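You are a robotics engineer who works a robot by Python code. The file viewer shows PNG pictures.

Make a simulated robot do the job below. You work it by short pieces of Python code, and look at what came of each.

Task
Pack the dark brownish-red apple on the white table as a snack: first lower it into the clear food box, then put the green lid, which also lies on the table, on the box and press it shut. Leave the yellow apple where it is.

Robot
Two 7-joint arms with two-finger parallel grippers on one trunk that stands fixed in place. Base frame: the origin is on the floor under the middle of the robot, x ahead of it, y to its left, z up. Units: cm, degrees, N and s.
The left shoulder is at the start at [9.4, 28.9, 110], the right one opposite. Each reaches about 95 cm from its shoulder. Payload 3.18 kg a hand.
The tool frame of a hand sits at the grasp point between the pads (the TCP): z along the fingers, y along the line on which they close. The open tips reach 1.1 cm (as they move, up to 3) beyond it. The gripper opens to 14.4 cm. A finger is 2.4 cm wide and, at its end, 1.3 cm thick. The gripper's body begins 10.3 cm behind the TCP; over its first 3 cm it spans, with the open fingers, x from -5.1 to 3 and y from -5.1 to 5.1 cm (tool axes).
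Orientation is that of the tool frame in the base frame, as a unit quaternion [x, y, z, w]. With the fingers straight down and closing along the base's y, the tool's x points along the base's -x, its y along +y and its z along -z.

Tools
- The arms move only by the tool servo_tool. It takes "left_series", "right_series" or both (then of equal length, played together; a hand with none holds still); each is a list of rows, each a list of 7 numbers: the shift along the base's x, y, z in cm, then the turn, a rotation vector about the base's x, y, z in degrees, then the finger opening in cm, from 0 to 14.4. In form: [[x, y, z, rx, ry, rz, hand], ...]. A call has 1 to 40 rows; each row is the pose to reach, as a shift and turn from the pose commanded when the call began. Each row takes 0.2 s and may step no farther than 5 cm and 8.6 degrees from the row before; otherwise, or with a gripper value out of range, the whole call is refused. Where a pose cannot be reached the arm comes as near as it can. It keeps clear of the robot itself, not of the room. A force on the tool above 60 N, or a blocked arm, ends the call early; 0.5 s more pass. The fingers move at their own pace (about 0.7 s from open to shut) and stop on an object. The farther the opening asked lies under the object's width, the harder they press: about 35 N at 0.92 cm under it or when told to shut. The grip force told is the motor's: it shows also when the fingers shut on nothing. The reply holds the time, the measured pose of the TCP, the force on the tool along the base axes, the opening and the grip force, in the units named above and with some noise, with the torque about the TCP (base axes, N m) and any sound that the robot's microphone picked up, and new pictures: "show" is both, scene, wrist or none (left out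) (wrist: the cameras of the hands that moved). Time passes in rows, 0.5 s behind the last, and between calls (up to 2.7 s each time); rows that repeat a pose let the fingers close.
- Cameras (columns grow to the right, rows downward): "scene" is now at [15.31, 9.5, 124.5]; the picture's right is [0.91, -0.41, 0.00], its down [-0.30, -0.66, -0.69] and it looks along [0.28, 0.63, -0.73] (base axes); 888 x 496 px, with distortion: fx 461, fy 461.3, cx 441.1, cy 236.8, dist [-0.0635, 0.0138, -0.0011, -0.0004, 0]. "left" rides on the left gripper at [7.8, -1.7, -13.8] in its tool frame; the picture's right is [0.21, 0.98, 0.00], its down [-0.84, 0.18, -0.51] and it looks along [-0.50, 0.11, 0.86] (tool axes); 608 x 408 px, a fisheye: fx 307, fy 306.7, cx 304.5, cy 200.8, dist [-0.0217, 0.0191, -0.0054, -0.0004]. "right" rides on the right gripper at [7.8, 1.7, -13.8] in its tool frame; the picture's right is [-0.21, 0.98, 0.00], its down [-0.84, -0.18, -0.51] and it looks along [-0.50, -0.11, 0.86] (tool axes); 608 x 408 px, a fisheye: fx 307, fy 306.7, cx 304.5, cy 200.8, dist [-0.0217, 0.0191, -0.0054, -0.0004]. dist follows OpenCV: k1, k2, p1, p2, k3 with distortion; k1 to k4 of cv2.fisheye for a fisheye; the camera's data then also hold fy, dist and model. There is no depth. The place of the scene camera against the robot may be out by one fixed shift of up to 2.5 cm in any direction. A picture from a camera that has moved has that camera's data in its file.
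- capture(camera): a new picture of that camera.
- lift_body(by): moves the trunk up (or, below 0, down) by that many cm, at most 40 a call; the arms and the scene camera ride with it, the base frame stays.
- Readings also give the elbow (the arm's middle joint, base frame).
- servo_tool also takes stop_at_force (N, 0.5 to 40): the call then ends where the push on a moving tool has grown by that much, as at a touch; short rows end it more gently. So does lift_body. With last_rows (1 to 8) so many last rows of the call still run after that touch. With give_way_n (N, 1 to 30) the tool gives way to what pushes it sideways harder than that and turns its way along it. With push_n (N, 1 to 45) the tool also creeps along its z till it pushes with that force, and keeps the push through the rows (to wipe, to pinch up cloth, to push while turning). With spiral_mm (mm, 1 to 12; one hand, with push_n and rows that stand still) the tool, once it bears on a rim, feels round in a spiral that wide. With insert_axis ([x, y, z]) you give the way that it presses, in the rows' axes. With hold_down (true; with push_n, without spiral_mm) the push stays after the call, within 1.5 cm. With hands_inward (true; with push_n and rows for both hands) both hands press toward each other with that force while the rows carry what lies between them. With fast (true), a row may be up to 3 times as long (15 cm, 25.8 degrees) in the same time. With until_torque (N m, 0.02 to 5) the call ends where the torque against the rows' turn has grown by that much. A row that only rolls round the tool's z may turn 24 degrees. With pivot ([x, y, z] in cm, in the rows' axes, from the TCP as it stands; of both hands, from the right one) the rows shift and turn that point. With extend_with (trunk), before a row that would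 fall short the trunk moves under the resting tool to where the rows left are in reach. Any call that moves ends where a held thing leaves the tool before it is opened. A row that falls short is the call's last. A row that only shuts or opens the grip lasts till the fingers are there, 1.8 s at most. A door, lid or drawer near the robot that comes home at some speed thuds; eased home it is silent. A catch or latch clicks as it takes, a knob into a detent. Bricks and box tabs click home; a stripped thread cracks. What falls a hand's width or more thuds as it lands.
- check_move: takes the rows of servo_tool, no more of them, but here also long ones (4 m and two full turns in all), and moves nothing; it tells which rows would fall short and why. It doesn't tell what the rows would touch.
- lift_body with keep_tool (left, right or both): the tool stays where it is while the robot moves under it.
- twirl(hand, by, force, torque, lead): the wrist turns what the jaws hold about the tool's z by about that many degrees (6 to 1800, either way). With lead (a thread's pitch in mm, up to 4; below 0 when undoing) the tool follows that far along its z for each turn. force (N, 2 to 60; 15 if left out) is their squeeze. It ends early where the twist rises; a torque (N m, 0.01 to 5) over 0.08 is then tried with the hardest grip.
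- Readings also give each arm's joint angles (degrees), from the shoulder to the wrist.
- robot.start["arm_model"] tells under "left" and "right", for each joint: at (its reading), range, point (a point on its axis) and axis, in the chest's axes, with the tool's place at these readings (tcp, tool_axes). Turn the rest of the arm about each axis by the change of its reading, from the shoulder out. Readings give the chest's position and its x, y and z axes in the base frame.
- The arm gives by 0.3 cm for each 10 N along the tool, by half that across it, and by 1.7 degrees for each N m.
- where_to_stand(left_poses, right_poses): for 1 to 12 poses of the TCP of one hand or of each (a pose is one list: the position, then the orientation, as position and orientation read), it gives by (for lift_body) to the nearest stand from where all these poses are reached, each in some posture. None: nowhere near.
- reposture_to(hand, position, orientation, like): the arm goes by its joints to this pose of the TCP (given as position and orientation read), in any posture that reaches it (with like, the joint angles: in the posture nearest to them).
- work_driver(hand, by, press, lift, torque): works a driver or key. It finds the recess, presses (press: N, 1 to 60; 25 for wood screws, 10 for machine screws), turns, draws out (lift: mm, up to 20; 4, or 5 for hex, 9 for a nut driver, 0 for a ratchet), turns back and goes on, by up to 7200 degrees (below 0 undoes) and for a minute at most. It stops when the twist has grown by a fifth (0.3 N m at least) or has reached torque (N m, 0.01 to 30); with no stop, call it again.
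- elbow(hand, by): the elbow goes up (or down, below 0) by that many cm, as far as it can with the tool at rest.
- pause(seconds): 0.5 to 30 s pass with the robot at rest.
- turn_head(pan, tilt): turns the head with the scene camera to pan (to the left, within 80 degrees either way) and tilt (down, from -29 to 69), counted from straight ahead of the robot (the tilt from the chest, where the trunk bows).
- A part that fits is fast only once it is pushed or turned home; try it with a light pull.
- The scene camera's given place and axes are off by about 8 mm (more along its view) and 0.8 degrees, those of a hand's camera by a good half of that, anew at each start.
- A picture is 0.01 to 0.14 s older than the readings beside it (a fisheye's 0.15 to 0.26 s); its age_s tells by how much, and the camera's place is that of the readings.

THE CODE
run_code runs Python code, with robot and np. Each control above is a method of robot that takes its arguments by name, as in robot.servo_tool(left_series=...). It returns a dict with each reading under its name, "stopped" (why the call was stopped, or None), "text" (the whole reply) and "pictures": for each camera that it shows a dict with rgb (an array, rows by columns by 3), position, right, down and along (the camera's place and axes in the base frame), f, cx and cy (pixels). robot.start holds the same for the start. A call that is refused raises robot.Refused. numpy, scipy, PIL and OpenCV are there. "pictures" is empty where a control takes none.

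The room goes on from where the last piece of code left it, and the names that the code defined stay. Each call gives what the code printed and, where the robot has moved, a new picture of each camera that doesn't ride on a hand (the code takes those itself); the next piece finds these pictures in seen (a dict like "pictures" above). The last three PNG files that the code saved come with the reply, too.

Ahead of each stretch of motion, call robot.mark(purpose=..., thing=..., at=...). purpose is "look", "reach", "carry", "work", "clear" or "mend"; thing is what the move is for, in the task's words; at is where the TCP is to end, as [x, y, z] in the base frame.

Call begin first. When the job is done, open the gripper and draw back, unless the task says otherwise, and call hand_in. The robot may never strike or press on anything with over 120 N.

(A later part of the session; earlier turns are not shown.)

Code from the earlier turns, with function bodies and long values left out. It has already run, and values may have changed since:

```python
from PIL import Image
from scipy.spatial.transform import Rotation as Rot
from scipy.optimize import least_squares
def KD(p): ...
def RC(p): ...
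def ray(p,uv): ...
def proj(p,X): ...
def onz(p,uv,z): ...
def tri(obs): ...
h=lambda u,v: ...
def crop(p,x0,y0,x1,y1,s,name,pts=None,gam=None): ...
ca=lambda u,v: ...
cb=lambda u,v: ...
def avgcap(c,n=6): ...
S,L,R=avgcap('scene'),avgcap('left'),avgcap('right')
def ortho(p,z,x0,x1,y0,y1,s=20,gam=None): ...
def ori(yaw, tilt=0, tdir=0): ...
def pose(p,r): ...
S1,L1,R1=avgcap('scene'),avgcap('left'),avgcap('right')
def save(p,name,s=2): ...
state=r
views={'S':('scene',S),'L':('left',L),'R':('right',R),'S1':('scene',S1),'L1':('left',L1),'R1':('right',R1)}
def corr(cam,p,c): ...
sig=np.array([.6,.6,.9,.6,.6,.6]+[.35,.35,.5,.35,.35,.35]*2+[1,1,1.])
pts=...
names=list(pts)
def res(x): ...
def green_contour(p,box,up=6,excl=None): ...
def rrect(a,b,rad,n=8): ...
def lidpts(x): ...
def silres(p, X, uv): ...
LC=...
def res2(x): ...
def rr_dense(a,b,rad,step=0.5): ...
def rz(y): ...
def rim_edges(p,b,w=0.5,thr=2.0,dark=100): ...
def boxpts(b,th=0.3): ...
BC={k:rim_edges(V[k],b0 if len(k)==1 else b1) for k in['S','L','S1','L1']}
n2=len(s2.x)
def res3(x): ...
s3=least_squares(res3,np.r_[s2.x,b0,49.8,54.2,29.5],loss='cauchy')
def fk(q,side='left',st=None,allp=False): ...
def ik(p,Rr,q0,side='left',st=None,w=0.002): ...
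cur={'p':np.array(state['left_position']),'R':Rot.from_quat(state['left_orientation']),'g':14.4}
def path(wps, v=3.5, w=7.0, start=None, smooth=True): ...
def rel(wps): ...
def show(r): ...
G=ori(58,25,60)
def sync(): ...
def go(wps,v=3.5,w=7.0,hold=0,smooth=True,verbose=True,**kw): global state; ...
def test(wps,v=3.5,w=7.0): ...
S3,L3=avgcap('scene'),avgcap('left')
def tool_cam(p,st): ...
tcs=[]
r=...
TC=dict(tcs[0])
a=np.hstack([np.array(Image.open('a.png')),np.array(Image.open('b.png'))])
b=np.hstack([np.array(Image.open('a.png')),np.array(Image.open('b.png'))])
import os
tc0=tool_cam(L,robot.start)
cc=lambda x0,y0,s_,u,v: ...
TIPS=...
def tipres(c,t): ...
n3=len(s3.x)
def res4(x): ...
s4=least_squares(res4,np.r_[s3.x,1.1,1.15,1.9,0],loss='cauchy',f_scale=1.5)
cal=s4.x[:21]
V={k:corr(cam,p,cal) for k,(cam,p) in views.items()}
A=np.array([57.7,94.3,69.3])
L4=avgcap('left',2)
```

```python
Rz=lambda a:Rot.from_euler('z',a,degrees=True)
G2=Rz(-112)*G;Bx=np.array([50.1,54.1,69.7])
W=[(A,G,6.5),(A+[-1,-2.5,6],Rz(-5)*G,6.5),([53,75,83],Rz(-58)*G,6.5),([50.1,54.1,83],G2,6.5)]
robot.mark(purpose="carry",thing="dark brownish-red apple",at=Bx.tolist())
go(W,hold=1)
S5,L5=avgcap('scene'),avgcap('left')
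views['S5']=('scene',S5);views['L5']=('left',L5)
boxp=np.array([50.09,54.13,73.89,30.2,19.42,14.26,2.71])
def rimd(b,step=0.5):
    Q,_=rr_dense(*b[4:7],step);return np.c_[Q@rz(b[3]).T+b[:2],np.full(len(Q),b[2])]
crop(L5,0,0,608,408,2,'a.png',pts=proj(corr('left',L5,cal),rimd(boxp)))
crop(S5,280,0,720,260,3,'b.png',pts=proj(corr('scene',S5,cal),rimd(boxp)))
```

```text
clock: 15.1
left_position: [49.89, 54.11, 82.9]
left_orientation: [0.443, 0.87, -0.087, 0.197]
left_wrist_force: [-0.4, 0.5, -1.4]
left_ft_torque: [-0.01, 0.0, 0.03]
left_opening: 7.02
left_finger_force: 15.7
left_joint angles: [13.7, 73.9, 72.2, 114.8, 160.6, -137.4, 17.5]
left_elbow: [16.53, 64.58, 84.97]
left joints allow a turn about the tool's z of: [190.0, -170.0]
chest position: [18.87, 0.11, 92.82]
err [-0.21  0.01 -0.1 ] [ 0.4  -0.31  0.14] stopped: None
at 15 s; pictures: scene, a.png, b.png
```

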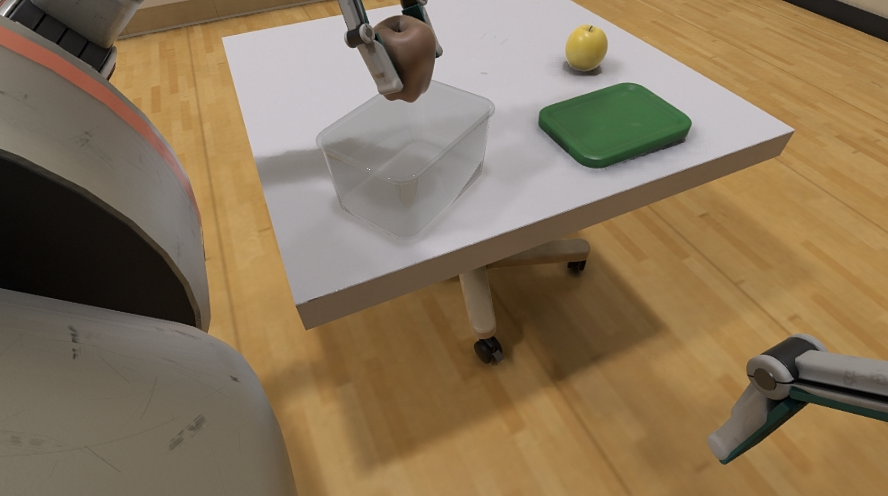

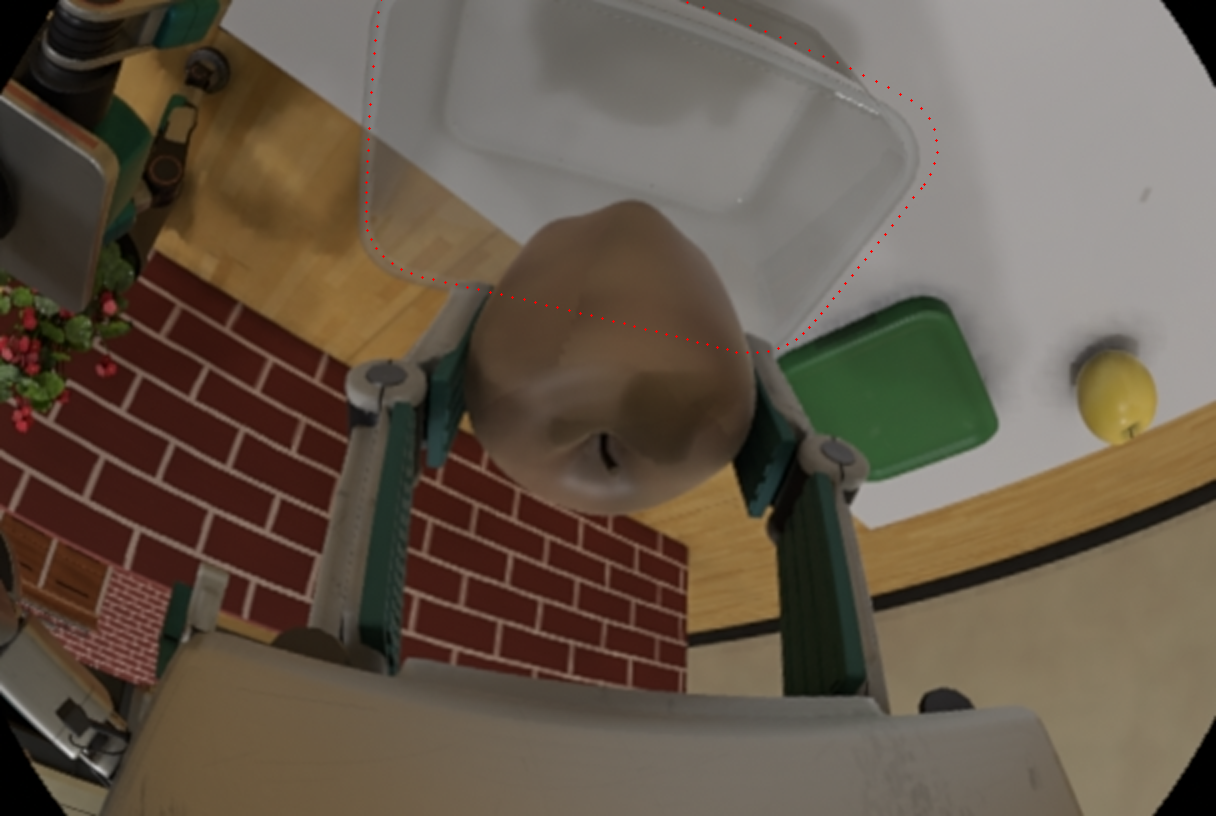

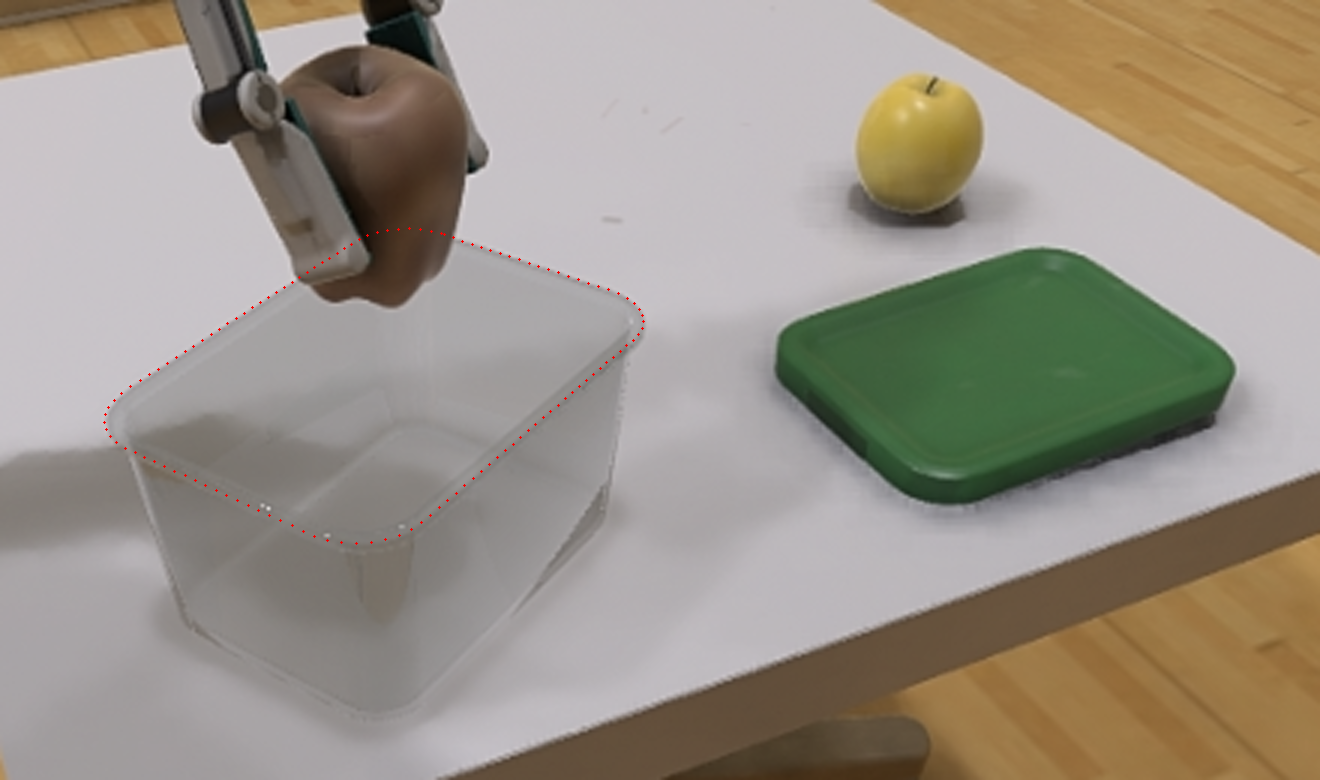

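```python
Bx=np.array([50.1,53.8,69.6])
robot.mark(purpose="carry",thing="dark brownish-red apple",at=Bx.tolist())
go([(Bx+[0,0,1.3],G2,6.5)],v=2.5)
go([(Bx+[0,0,-0.6],G2,6.5)],v=0.25,smooth=False,stop_at_force=3)
S6,L6=avgcap('scene',3),avgcap('left',3);save(L6,'a.png');crop(S6,280,0,720,260,3,'b.png')
```

```text
clock: 17.1
left_position: [50.07, 53.75, 70.76]
left_orientation: [0.444, 0.87, -0.087, 0.196]
left_wrist_force: [-0.7, 0.1, -2.4]
left_ft_torque: [-0.01, 0.01, -0.01]
left_opening: 7.02
left_finger_force: 15.8
left_joint angles: [20.0, 60.4, 54.9, 120.0, 140.4, -128.8, 4.7]
left_elbow: [14.23, 61.7, 76.85]
left joints allow a turn about the tool's z of: [200.0, -190.0]
chest position: [18.75, 0.01, 93.1]
err [-0.03 -0.05 -0.14] [ 0.47 -0.22  0.03] stopped: None
clock: 19.0
left_position: [49.88, 53.86, 69.7]
left_orientation: [0.444, 0.87, -0.087, 0.196]
left_wrist_force: [0.1, 0.7, -2.4]
left_ft_torque: [-0.01, 0.01, 0.01]
left_opening: 7.02
left_finger_force: 15.1
left_joint angles: [20.2, 59.2, 53.9, 120.0, 138.9, -128.3, 3.5]
left_elbow: [14.13, 61.63, 76.09]
left joints allow a turn about the tool's z of: [200.0, -190.0]
chest position: [18.75, 0.01, 93.1]
stopped in row 7 (left hand): the force on the tool changed by as much as was asked; the commanded pose now lies on the row's line, as far along as the tool got
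err [0. 0. 0.] [0. 0. 0.] stopped: stopped in row 7 (left hand): the force on the tool changed by as much as was asked; the commanded pose now lies on the row's line, as far along as the tool got
at 19 s; pictures: scene, a.png, b.png
```

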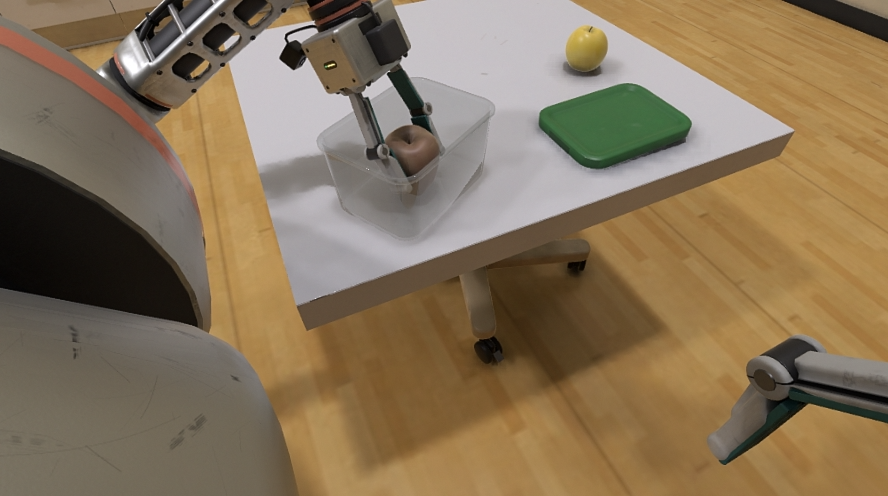

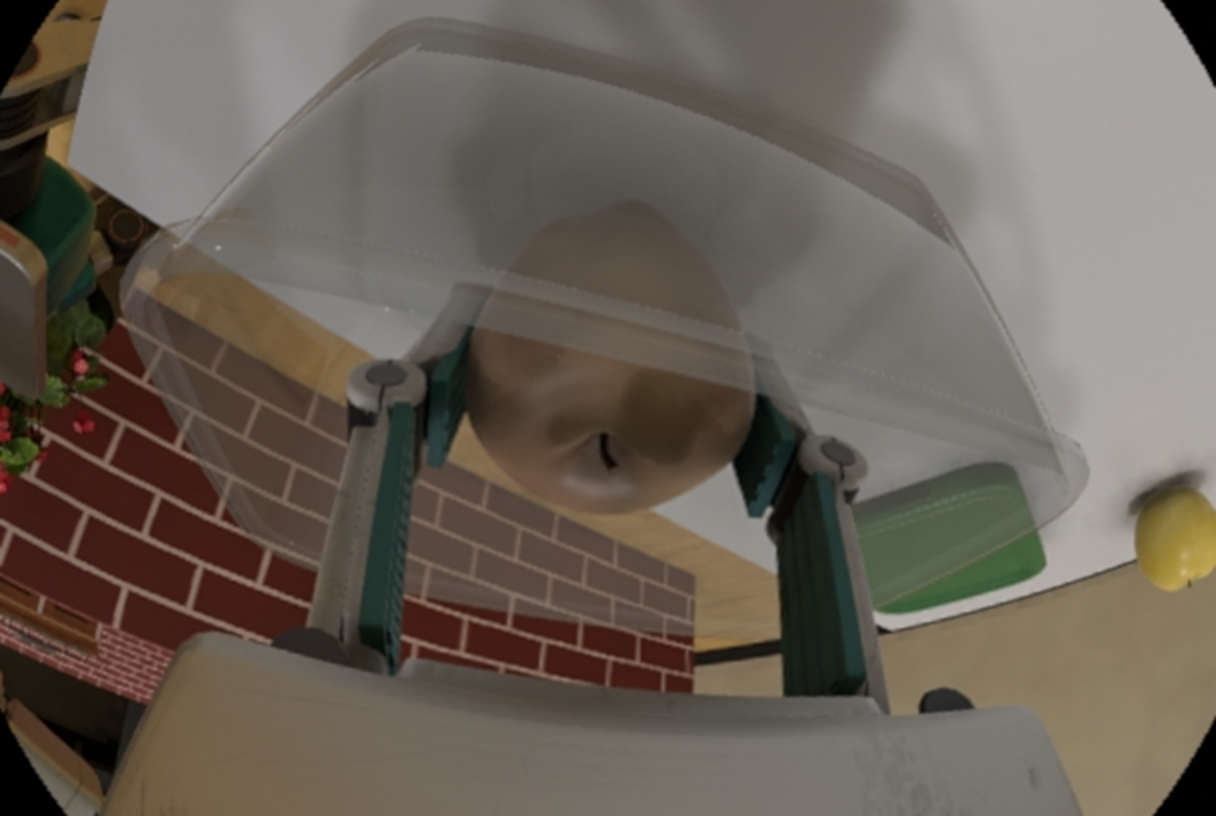

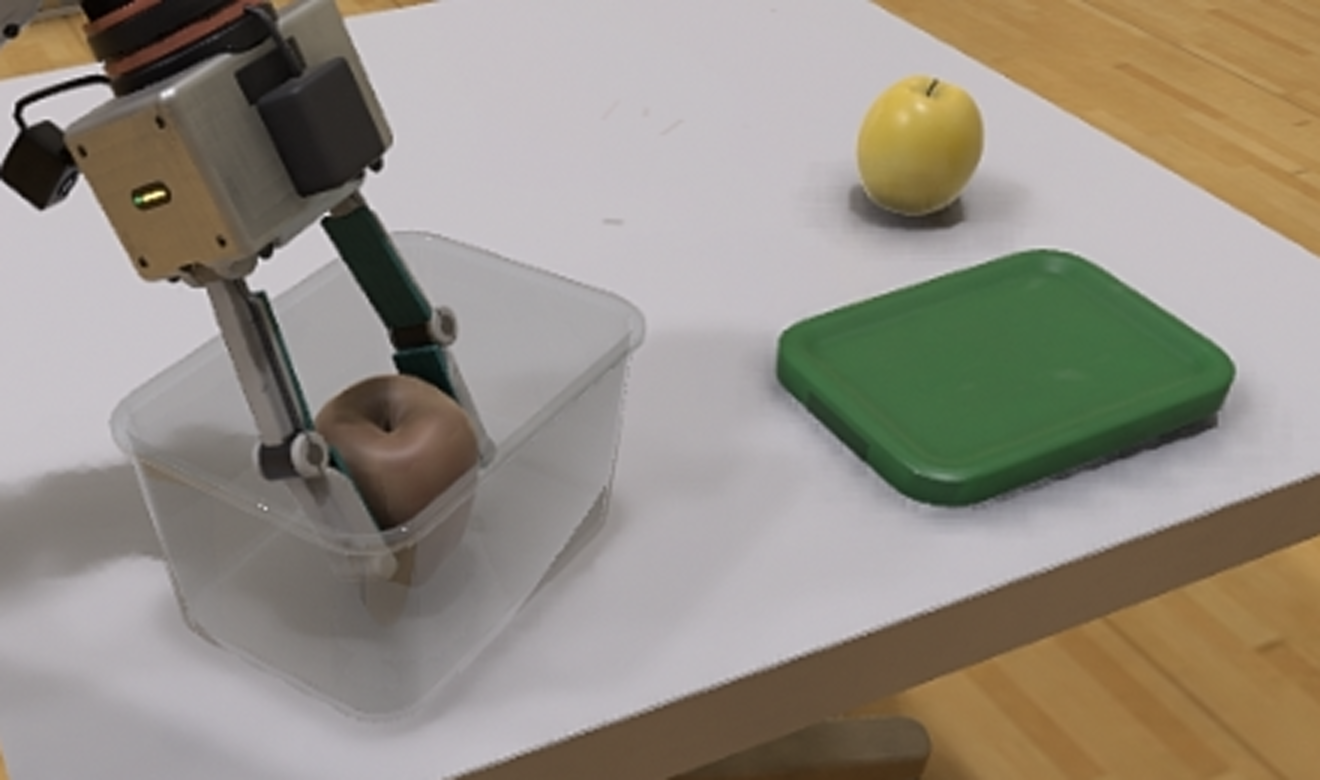

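```python
views['S6']=('scene',S6);views['L6']=('left',L6)
def simq(wps,v=3.5,w=7.0):
    q=np.array(state['left_joint angles'])
    for row in path(wps,v,w):
        q,e=ik(cur['p']+row[:3],Rot.from_rotvec(np.radians(row[3:6]))*cur['R'],q)
        print(q.round(0),round(e,2),fk(q,allp=True)[2][3].round(0))
p0=cur['p'].copy()
W=[(p0+[-0.3,0.4,9.5],G2,9.2),([56,54,81],ori(-35,20,-35),11.5),([70,54,76],ori(0,6,0),14.4)]
test([(p0,cur['R'],9.2)]+W);simq(W)
```

```text
14 every row is in reach
    [  20.   59.   54.  120.  139. -128.    3.] 0.0
    [  15.   69.   67.  117.  155. -135.   13.] 0.0
    [  14.   82.   62.  114.  143. -122.   27.] 0.0
    [  -5.  113.   56.   89.  133. -102.   50.] 0.0
[  19.   61.   56.  120.  141. -129.    5.] 0.0 [14. 62. 77.]
[  17.   64.   61.  119.  147. -131.    8.] 0.0 [15. 63. 79.]
[  15.   68.   66.  117.  153. -133.   11.] 0.0 [15. 64. 82.]
[  15.   72.   66.  116.  152. -131.   16.] 0.0 [16. 64. 84.]
[  15.   76.   64.  115.  147. -127.   21.] 0.0 [18. 65. 86.]
[  14.   80.   62.  114.  143. -123.   26.] 0.0 [19. 65. 88.]
[  13.   85.   60.  112.  139. -118.   30.] 0.0 [21. 65. 90.]
[  10.   91.   57.  109.  136. -113.   33.] 0.0 [23. 65. 93.]
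[   7.   96.   55.  105.  133. -108.   37.] 0.0 [26. 65. 95.]
[   4.  102.   54.  100.  133. -104.   41.] 0.0 [29. 64. 98.]
[   1.  109.   53.   94.  133. -102.   45.] 0.0 [ 32.  63. 100.]
[  -1.  112.   52.   91.  133. -101.   48.] 0.0 [ 34.  62. 100.]
[  -2.  114.   52.   89.  134. -100.   48.] 0.0 [ 34.  61. 101.]
at 19 s; pictures: scene
```

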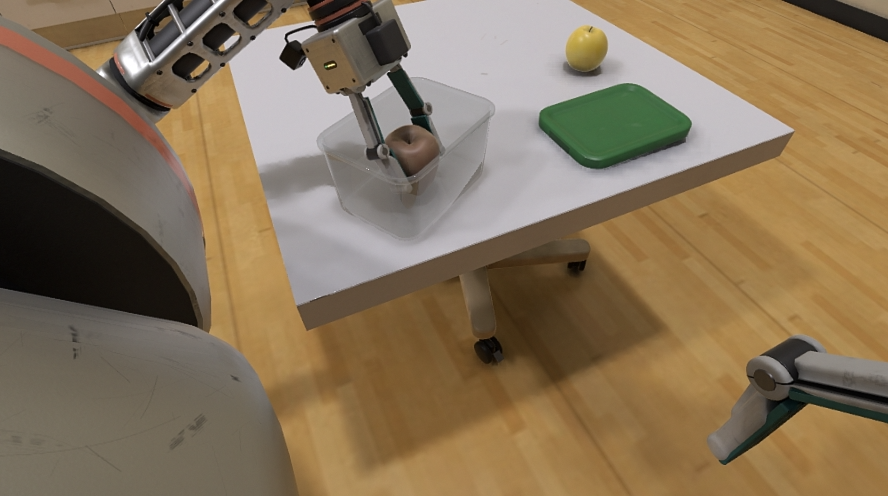

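```python
robot.mark(purpose="clear",thing="dark brownish-red apple",at=W[0][0].tolist())
go([(p0,cur['R'],9.2)],verbose=False)
go(W[:1],v=3,verbose=False)
L7=avgcap('left');views['L7']=('left',L7);st7=state
robot.mark(purpose="reach",thing="green lid",at=[74,54,65.5])
go(W[1:],hold=1)
S8,L8=avgcap('scene'),avgcap('left');st8=state
views['S8']=('scene',S8);views['L8']=('left',L8)
save(L7,'c.png');save(L8,'a.png');crop(S8,280,0,720,260,3,'b.png')
```

```text
clock: 23.8
left_position: [70.13, 53.8, 76.19]
left_orientation: [-0.003, 0.999, -0.003, 0.051]
left_wrist_force: [0.3, -0.3, 0.4]
left_ft_torque: [-0.02, 0.01, 0.01]
left_opening: 14.24
left_finger_force: 0.0
left_joint angles: [-1.2, 114.4, 50.5, 88.5, 134.8, -99.7, 48.3]
left_elbow: [34.54, 60.9, 100.91]
left joints allow a turn about the tool's z of: [230.0, -160.0]
chest position: [18.74, -0.01, 93.1]
err [ 0.13 -0.2   0.19] [-0.36  0.16  0.33] stopped: None
at 24 s; pictures: scene, c.png, a.png, b.png
```

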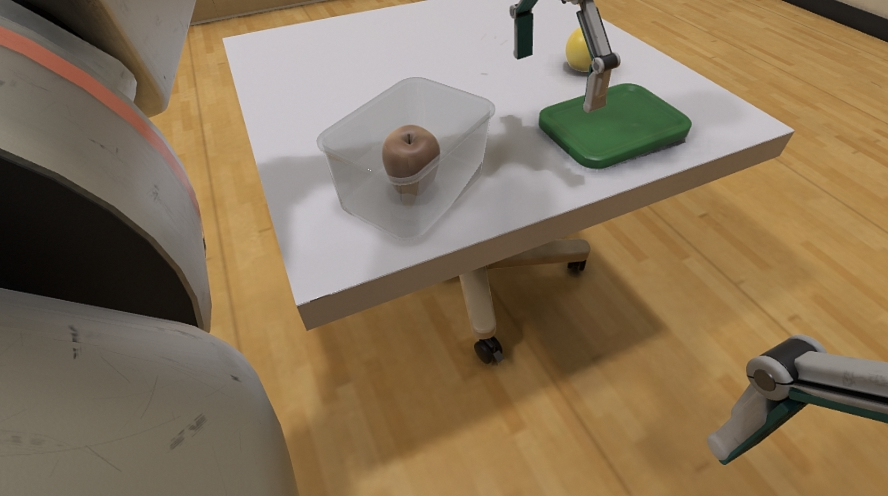

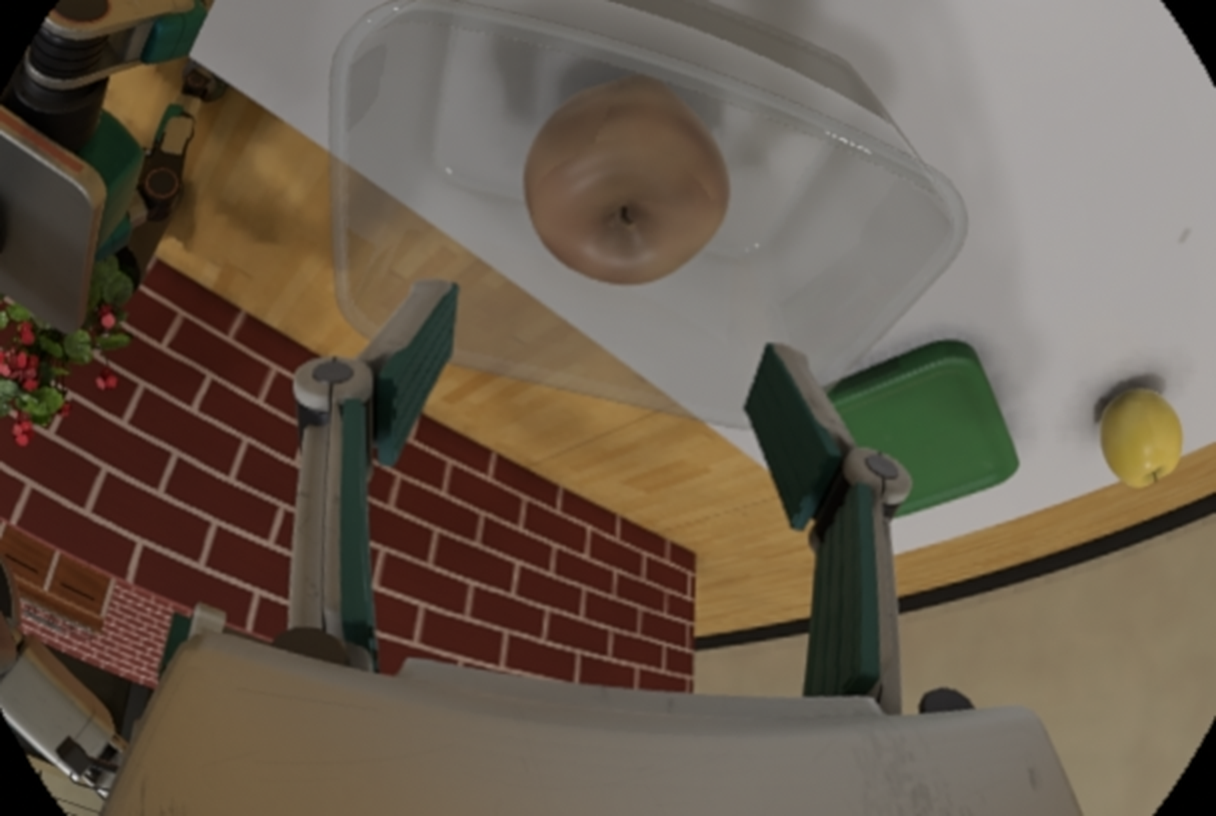

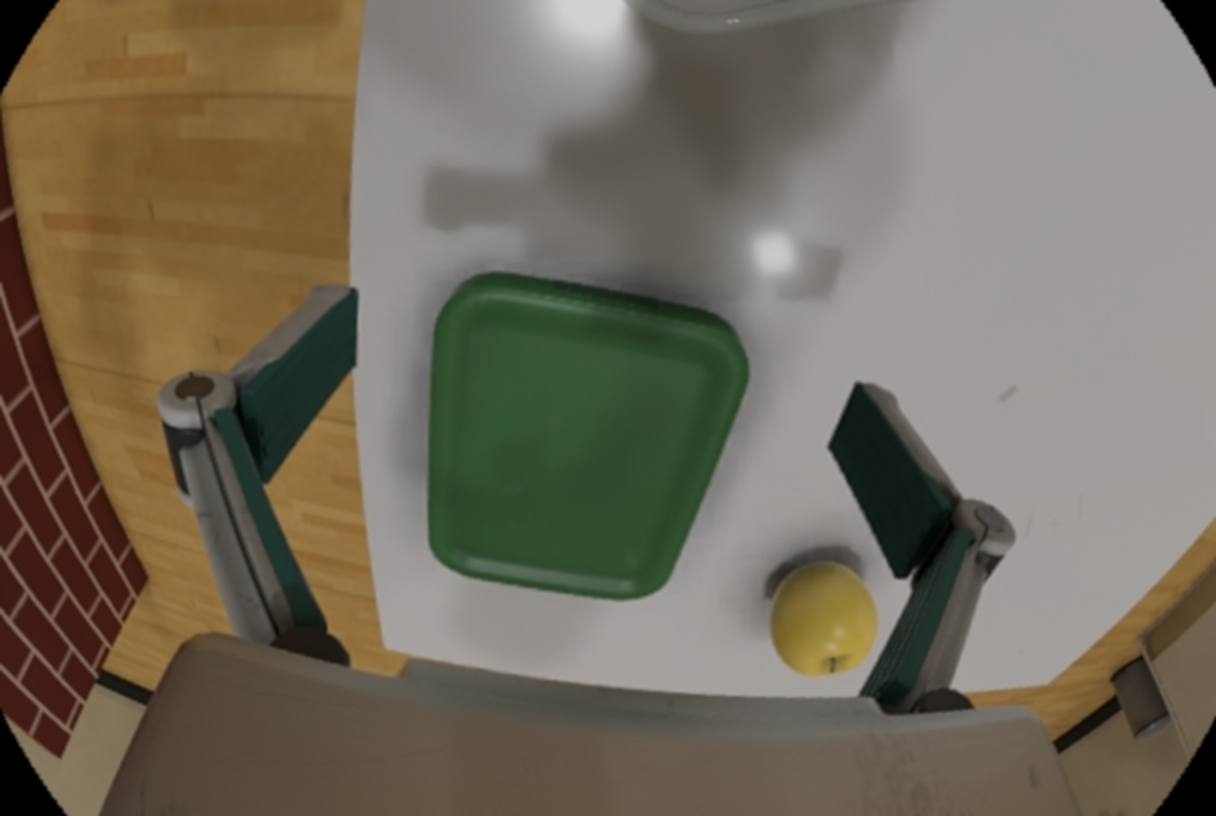

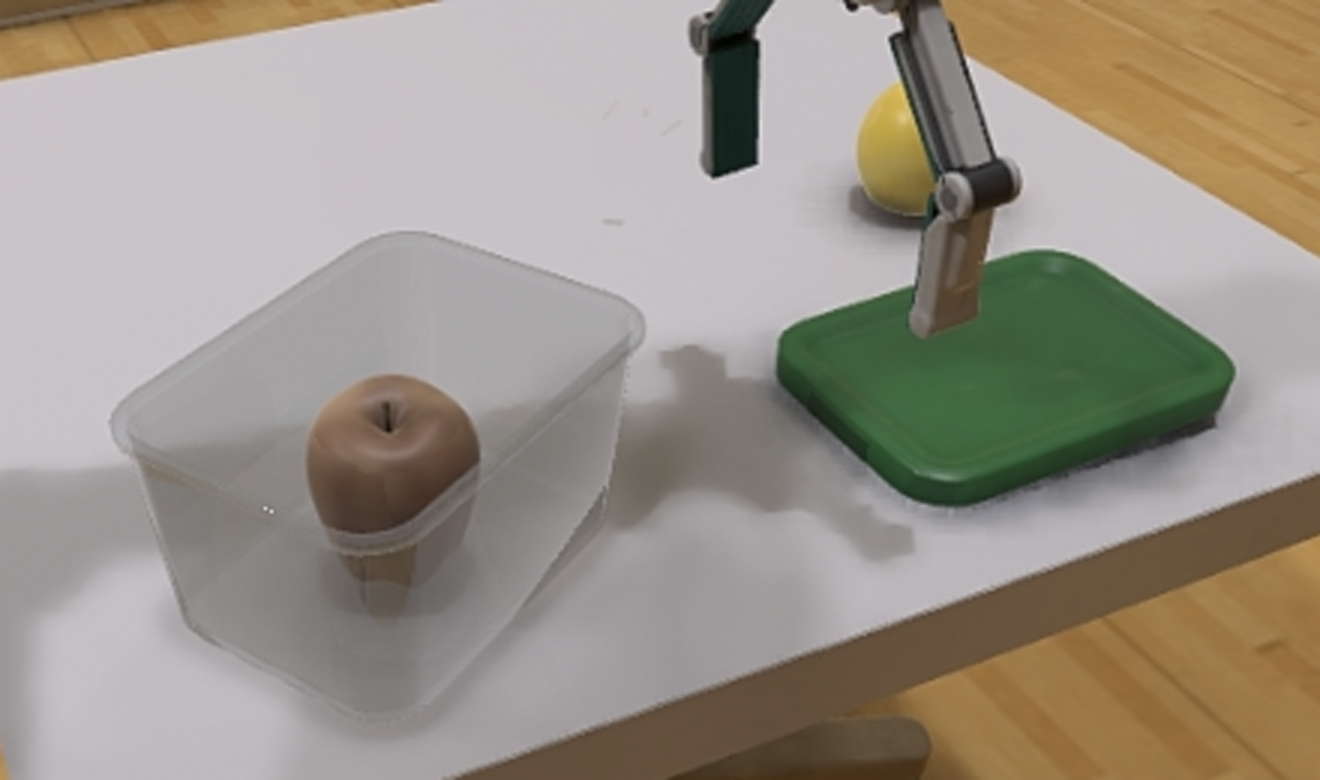

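```python
crop(L8,200,120,390,315,6,'a.png',gam=(10,150))
crop(S8,500,0,700,180,6,'b.png',gam=(0,200))
crop(L7,150,0,500,230,4,'c.png',gam=(60,180))
```

```text
at 24 s; pictures: a.png, b.png, c.png
```

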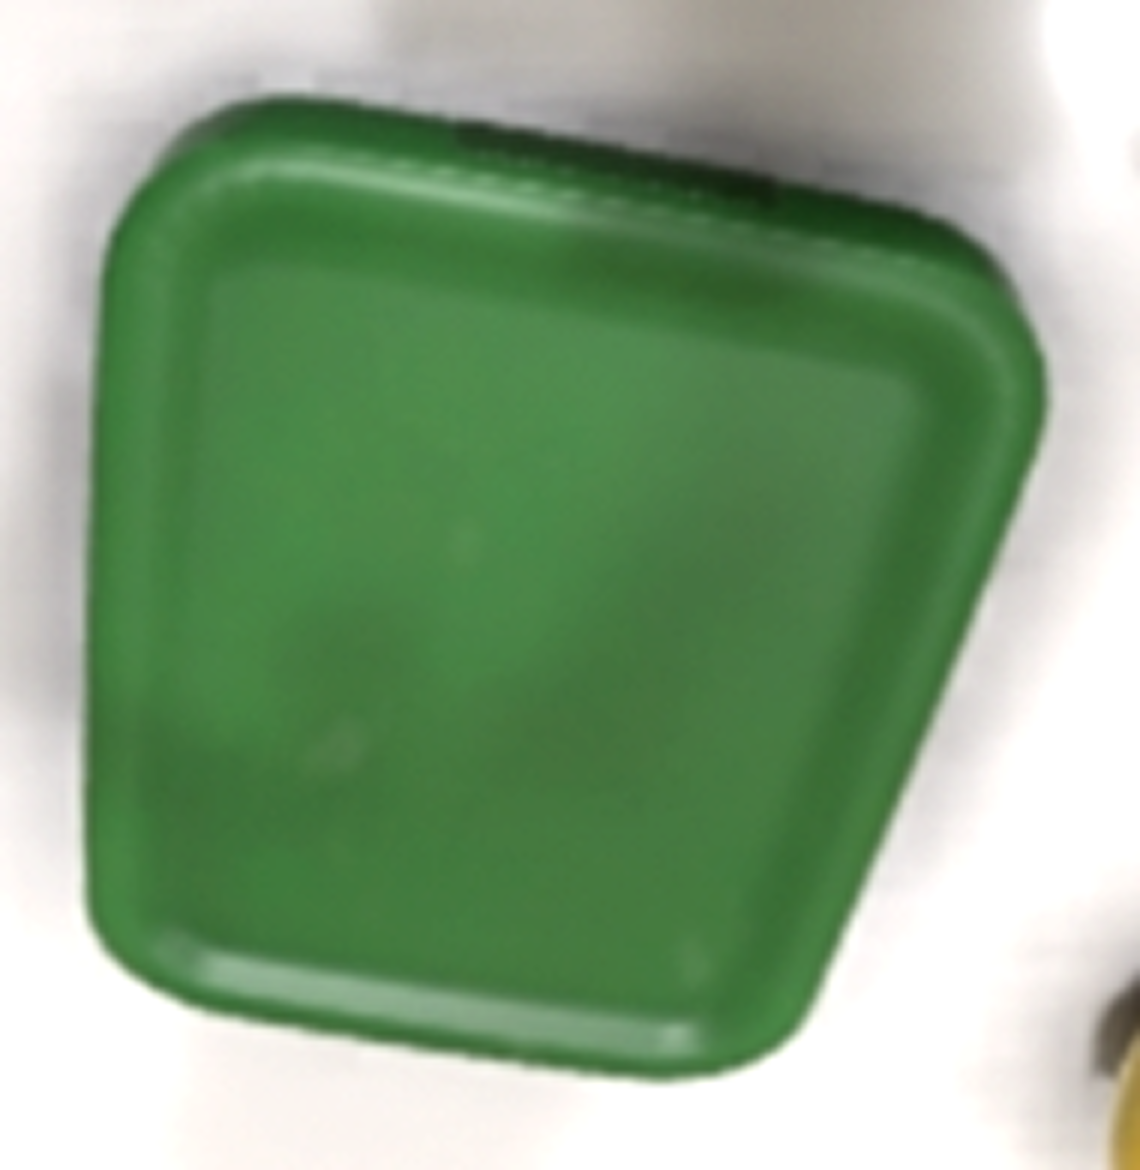

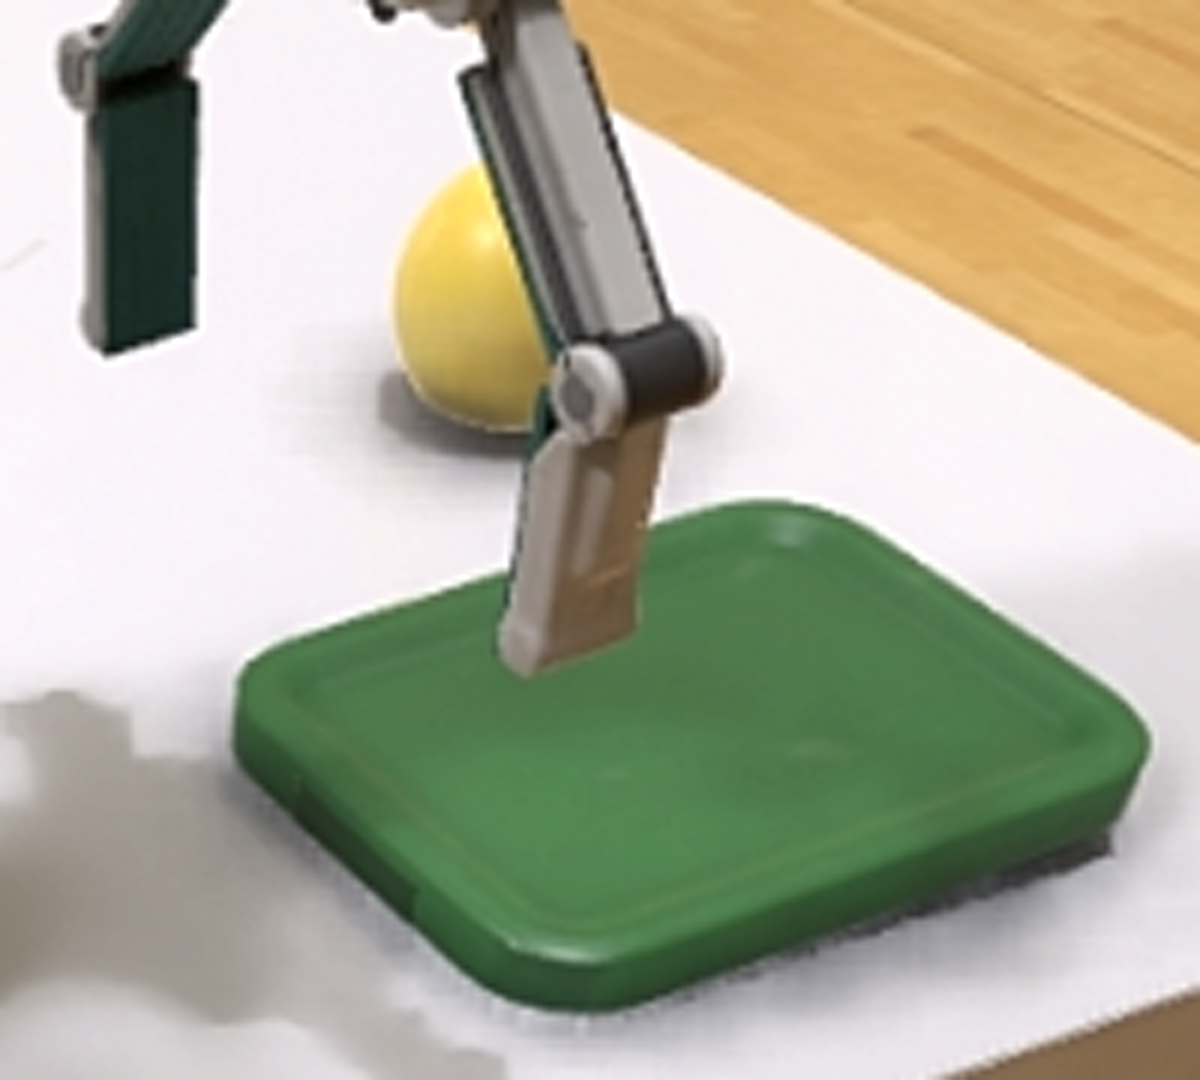

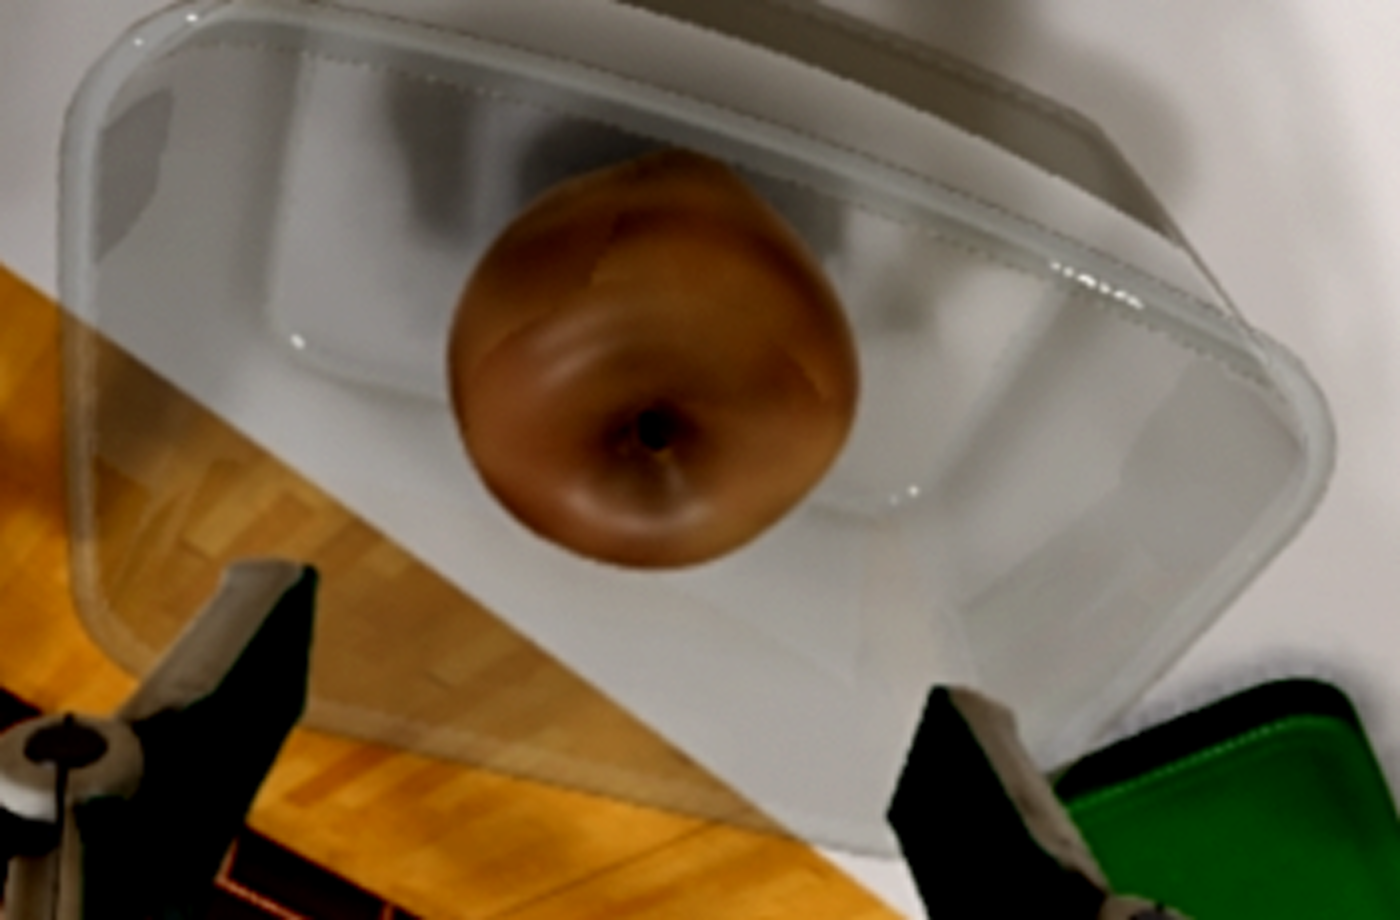

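```python
pts['c2'].update(L8=h(385,649),L5=h(873,529));pts['c0'].update(L5=h(220,24),L7=h(188,57),L6=h(68,164))
pts['speck'].update(L8=h(1008,393),L5=h(1146,195),L7=h(1184,235))
pts['ystem'].update(L8=h(833,657),L7=h(1155,470),L5=h(1130,428))
LC['L8']=green_contour(L8,(200,120,390,315));LC['S3']=green_contour(S3,(530,70,700,180),excl=lambda e:e[0]>640 and e[1]>137)
LC['S1']=np.array([e for e in LC['S1'] if not(e[0]>640 and e[1]>136)])
LC['R1']=np.array([e for e in LC['R1'] if not(e[0]<563 and 250<e[1]<287)])
LC['L5']=green_contour(L5,(400,135,510,250),excl=lambda e:e[0]<440 and e[1]>178)
BC['L7']=np.array([cc(150,0,4,*a) for a in[(140,15),(100,52),(72,95),(60,140),(58,200),(59,280),(63,400),(67,500),(74,590),(95,640),(130,675),(400,745),(550,783),(700,818),(850,850),(1130,715),(1200,637),(1270,557),(1315,503),(1337,445),(1328,400),(1300,362)]])
BC['L8']=np.array([h(*a) for a in[(640,12),(670,26),(710,31),(760,27),(820,17),(880,5)]])
used=sorted({k for n in pts for k in pts[n]}|set(LC)|set(BC)|{'S8'});print(used)
def vcorr(k,c,d):
    q=corr(*views[k],c);q['position']=q['position']+d[:3];r_=Rot.from_rotvec(np.radians(d[3:]))
    for a in['right','down','along']:q[a]=r_.apply(q[a])
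    return q
npt=len(names)
def unpack(x):
    i=0;o=[]
    for n in[21,1,3*npt,10,10,4,6*len(used)]: o.append(x[i:i+n]);i+=n
    return o
def resB(x,det=False):
    c,z,X,ld,bx,tp,d=unpack(x);X=X.reshape(-1,3);d=d.reshape(-1,6)
    V={k:vcorr(k,c,d[i]) for i,k in enumerate(used)}
    o={'c':c/sig,'d':(d/[.12,.12,.12,.15,.15,.15]).ravel(),'tip':tipres(c,tp)*1.5}
    for i,n in enumerate(names):
        for v,uv in pts[n].items(): o[n+v]=(proj(V[v],X[i])[0]-uv)/(0.5 if i<4 else 2.5)
        if i<4:o[n]=np.array([(X[i,2]-z[0])/0.03])
    Xl=lidpts(ld);o['lidz']=np.array([(Xl[:,2].min()-z[0])/0.1,ld[4]/0.2])
    for k,uv in LC.items(): o['l'+k]=silres(V[k],Xl,uv[::2])/0.8
    b=bx[:7].copy();bb=b.copy();bb[[0,1,3]]=bx[7:]
    for k,uv in BC.items(): o['b'+k]=silres(V[k],boxpts(b if len(k)==1 else bb),uv)/1.0
    dd=d[used.index('L8')]
    tipw=Rot.from_quat(st8['left_orientation']).apply([[1.19,7.13,1.15],[-1.19,7.13,1.15]])+st8['left_position']
    o['tipS']=(proj(V['S8'],tipw)-[cc(500,0,6,107,356),cc(500,0,6,195,326)]).ravel()/1.5
    return o if det else np.concatenate(list(o.values()))
xB=np.r_[s4.x,np.zeros(6*len(used))]
sB=least_squares(resB,xB,loss='soft_l1',f_scale=1.5,max_nfev=25)
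c,z,X,ld,bx,tp,d=unpack(sB.x);sd=unpack(np.sqrt(np.diag(np.linalg.inv(sB.jac.T@sB.jac))))
print(sB.cost,c,z,'\nlid',ld,sd[3],'\nbox',bx,sd[4],tp)
print({k:round(float(np.sqrt(np.mean(v**2))),2) for k,v in resB(sB.x,True).items()})
print(dict(zip(used,d.reshape(-1,6))))
```

```text
['L', 'L1', 'L2', 'L3', 'L5', 'L6', 'L7', 'L8', 'R', 'R1', 'S', 'S1', 'S3', 'S8']
155.1899884014742 [ 0.26 -0.35  0.04 -0.12 -0.04 -0.67  0.02  0.13  0.26  0.44 -0.15 -0.54
  0.08  0.03  0.11  0.19 -0.06 -0.15  1.18  0.34  0.63] [63.89] 
lid [83.   53.89 64.43 -0.08 -0.08 -2.8  19.8  14.87  3.02  1.78] [0.15 0.11 0.14 0.19 0.15 0.24 0.11 0.06 0.06 0.07] 
box [44.24 55.64 74.02 30.02 19.28 14.15  2.61 50.12 54.   30.13] [0.08 0.08 0.12 0.24 0.07 0.05 0.06 0.07 0.07 0.22] [1.05 1.19 1.87 0.04]
{'c': 0.65, 'd': 0.96, 'tip': 0.64, 'c1S': 0.66, 'c1L': 0.97, 'c1S1': 0.28, 'c1S3': 0.42, 'c1L3': 0.48, 'c1': 0.01, 'c2S': 0.76, 'c2L': 0.19, 'c2S1': 0.92, 'c2S3': 0.88, 'c2L8': 0.72, 'c2L5': 2.34, 'c2': 0.49, 'c0L': 0.81, 'c0S1': 1.03, 'c0L1': 0.11, 'c0S3': 0.24, 'c0L2': 0.13, 'c0L5': 0.22, 'c0L7': 0.9, 'c0L6': 0.06, 'c0': 0.26, 'speckS': 0.23, 'speckL': 0.39, 'speckR': 0.33, 'speckS1': 0.4, 'speckS3': 0.52, 'speckL3': 0.24, 'speckL8': 0.23, 'speckL5': 0.61, 'speckL7': 0.38, 'speck': 0.03, 'ystemS': 0.25, 'ystemL': 0.14, 'ystemS1': 0.15, 'ystemL8': 0.19, 'ystemL7': 0.3, 'ystemL5': 0.25, 'rstemS': 0.12, 'rstemL': 0.29, 'rstemL1': 0.16, 'rstemS3': 0.11, 'rstemL3': 0.05, 'rcS': 0.09, 'rcL': 0.15, 'rcL1': 0.64, 'rcS3': 0.46, 'rcL3': 0.1, 'wheelS': 0.07, 'wheelS1': 0.2, 'wheelR': 0.2, 'wheelR1': 0.17, 'lidz': 0.49, 'lS': 0.21, 'lS1': 0.2, 'lL': 0.23, 'lR1': 0.3, 'lR': 0.17, 'lL8': 0.31, 'lS3': 0.23, 'lL5': 0.21, 'bS': 0.53, 'bL': 1.32, 'bS1': 0.58, 'bS3': 0.48, 'bL7': 0.56, 'bL8': 0.8, 'tipS': 0.03}
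{'L': array([ 0.12, -0.03,  0.08, -0.01, -0.02,  0.1 ]), 'L1': array([-0.01, -0.03,  0.03,  0.01, -0.  ,  0.02]), 'L2': array([ 0.02, -0.05,  0.  , -0.04, -0.02,  0.01]), 'L3': array([ 0.06, -0.13, -0.14, -0.24, -0.07, -0.15]), 'L5': array([ 0.01,  0.29,  0.05,  0.01, -0.07,  0.8 ]), 'L6': array([ 0.01,  0.01, -0.02,  0.02, -0.01,  0.  ]), 'L7': array([-0.05,  0.06, -0.22,  0.07,  0.09,  0.09]), 'L8': array([-0.36, -0.02,  0.15,  0.02, -0.06, -0.61]), 'R': array([ 0.02,  0.01,  0.  ,  0.01, -0.03, -0.05]), 'R1': array([-0.02,  0.  , -0.01,  0.01, -0.01,  0.03]), 'S': array([-0.04,  0.09,  0.  , -0.07, -0.01, -0.03]), 'S1': array([ 0.06, -0.05,  0.01,  0.03,  0.03,  0.01]), 'S3': array([-0.  , -0.03, -0.01,  0.04,  0.01, -0.01]), 'S8': array([-0.  ,  0.  ,  0.  ,  0.01, -0.  ,  0.  ])}
at 24 s; pictures: none, as the robot has not moved
```

```python
cal=c.copy();zt=z[0];LD=ld.copy();BOX=np.r_[bx[7:9],bx[2],bx[9],bx[4:7]]
def fitlid(p,uv,x0,free=(0,1,2,3,4,5),pri=None):
    x0=np.array(x0,float);free=list(free)
    def f(y):
        x=x0.copy();x[free]=y;o=silres(p,lidpts(x),uv)/0.7
        return o if pri is None else np.r_[o,(y-x0[free])/pri]
    s_=least_squares(f,x0[free],loss='cauchy');x=x0.copy();x[free]=s_.x
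    return x,np.median(np.abs(s_.fun))*0.7
x8,e=fitlid(corr('left',L8,cal),LC['L8'],LD,pri=[1,1,1,2,.3,.3]);print(x8,e)
GL=ori(0.3,2.5,0)
W=[([72.6,53.95,65.6],GL,14.4),([74.1,53.95,65.0],GL,14.4),([70,54,79],ori(2),13.5),([42.1,49.4,78.5],ori(30),13.5),([42.1,49.4,73.5],ori(30),13.5)]
test(W)
Image.fromarray(ortho(corr('left',L8,cal),65.3,70,95,43,65,45,(10,170))).save('a.png')
```

```text
[83.31 54.13 64.27  0.54 -0.01 -2.56 19.8  14.87  3.02  1.78] 0.150248604032091
20 every row is in reach
    [-16. 120.  50.  81. 130. -87.  40.] 0.0
    [-18. 122.  51.  77. 131. -86.  38.] 0.0
    [   1.  120.   47.   81.  145. -108.   50.] 0.0
    [ -26.   77.  101.  135.  164. -144.  122.] 0.0
    [ -22.   74.   89.  138.  149. -133.  113.] 0.0
at 24 s; pictures: scene, a.png
```

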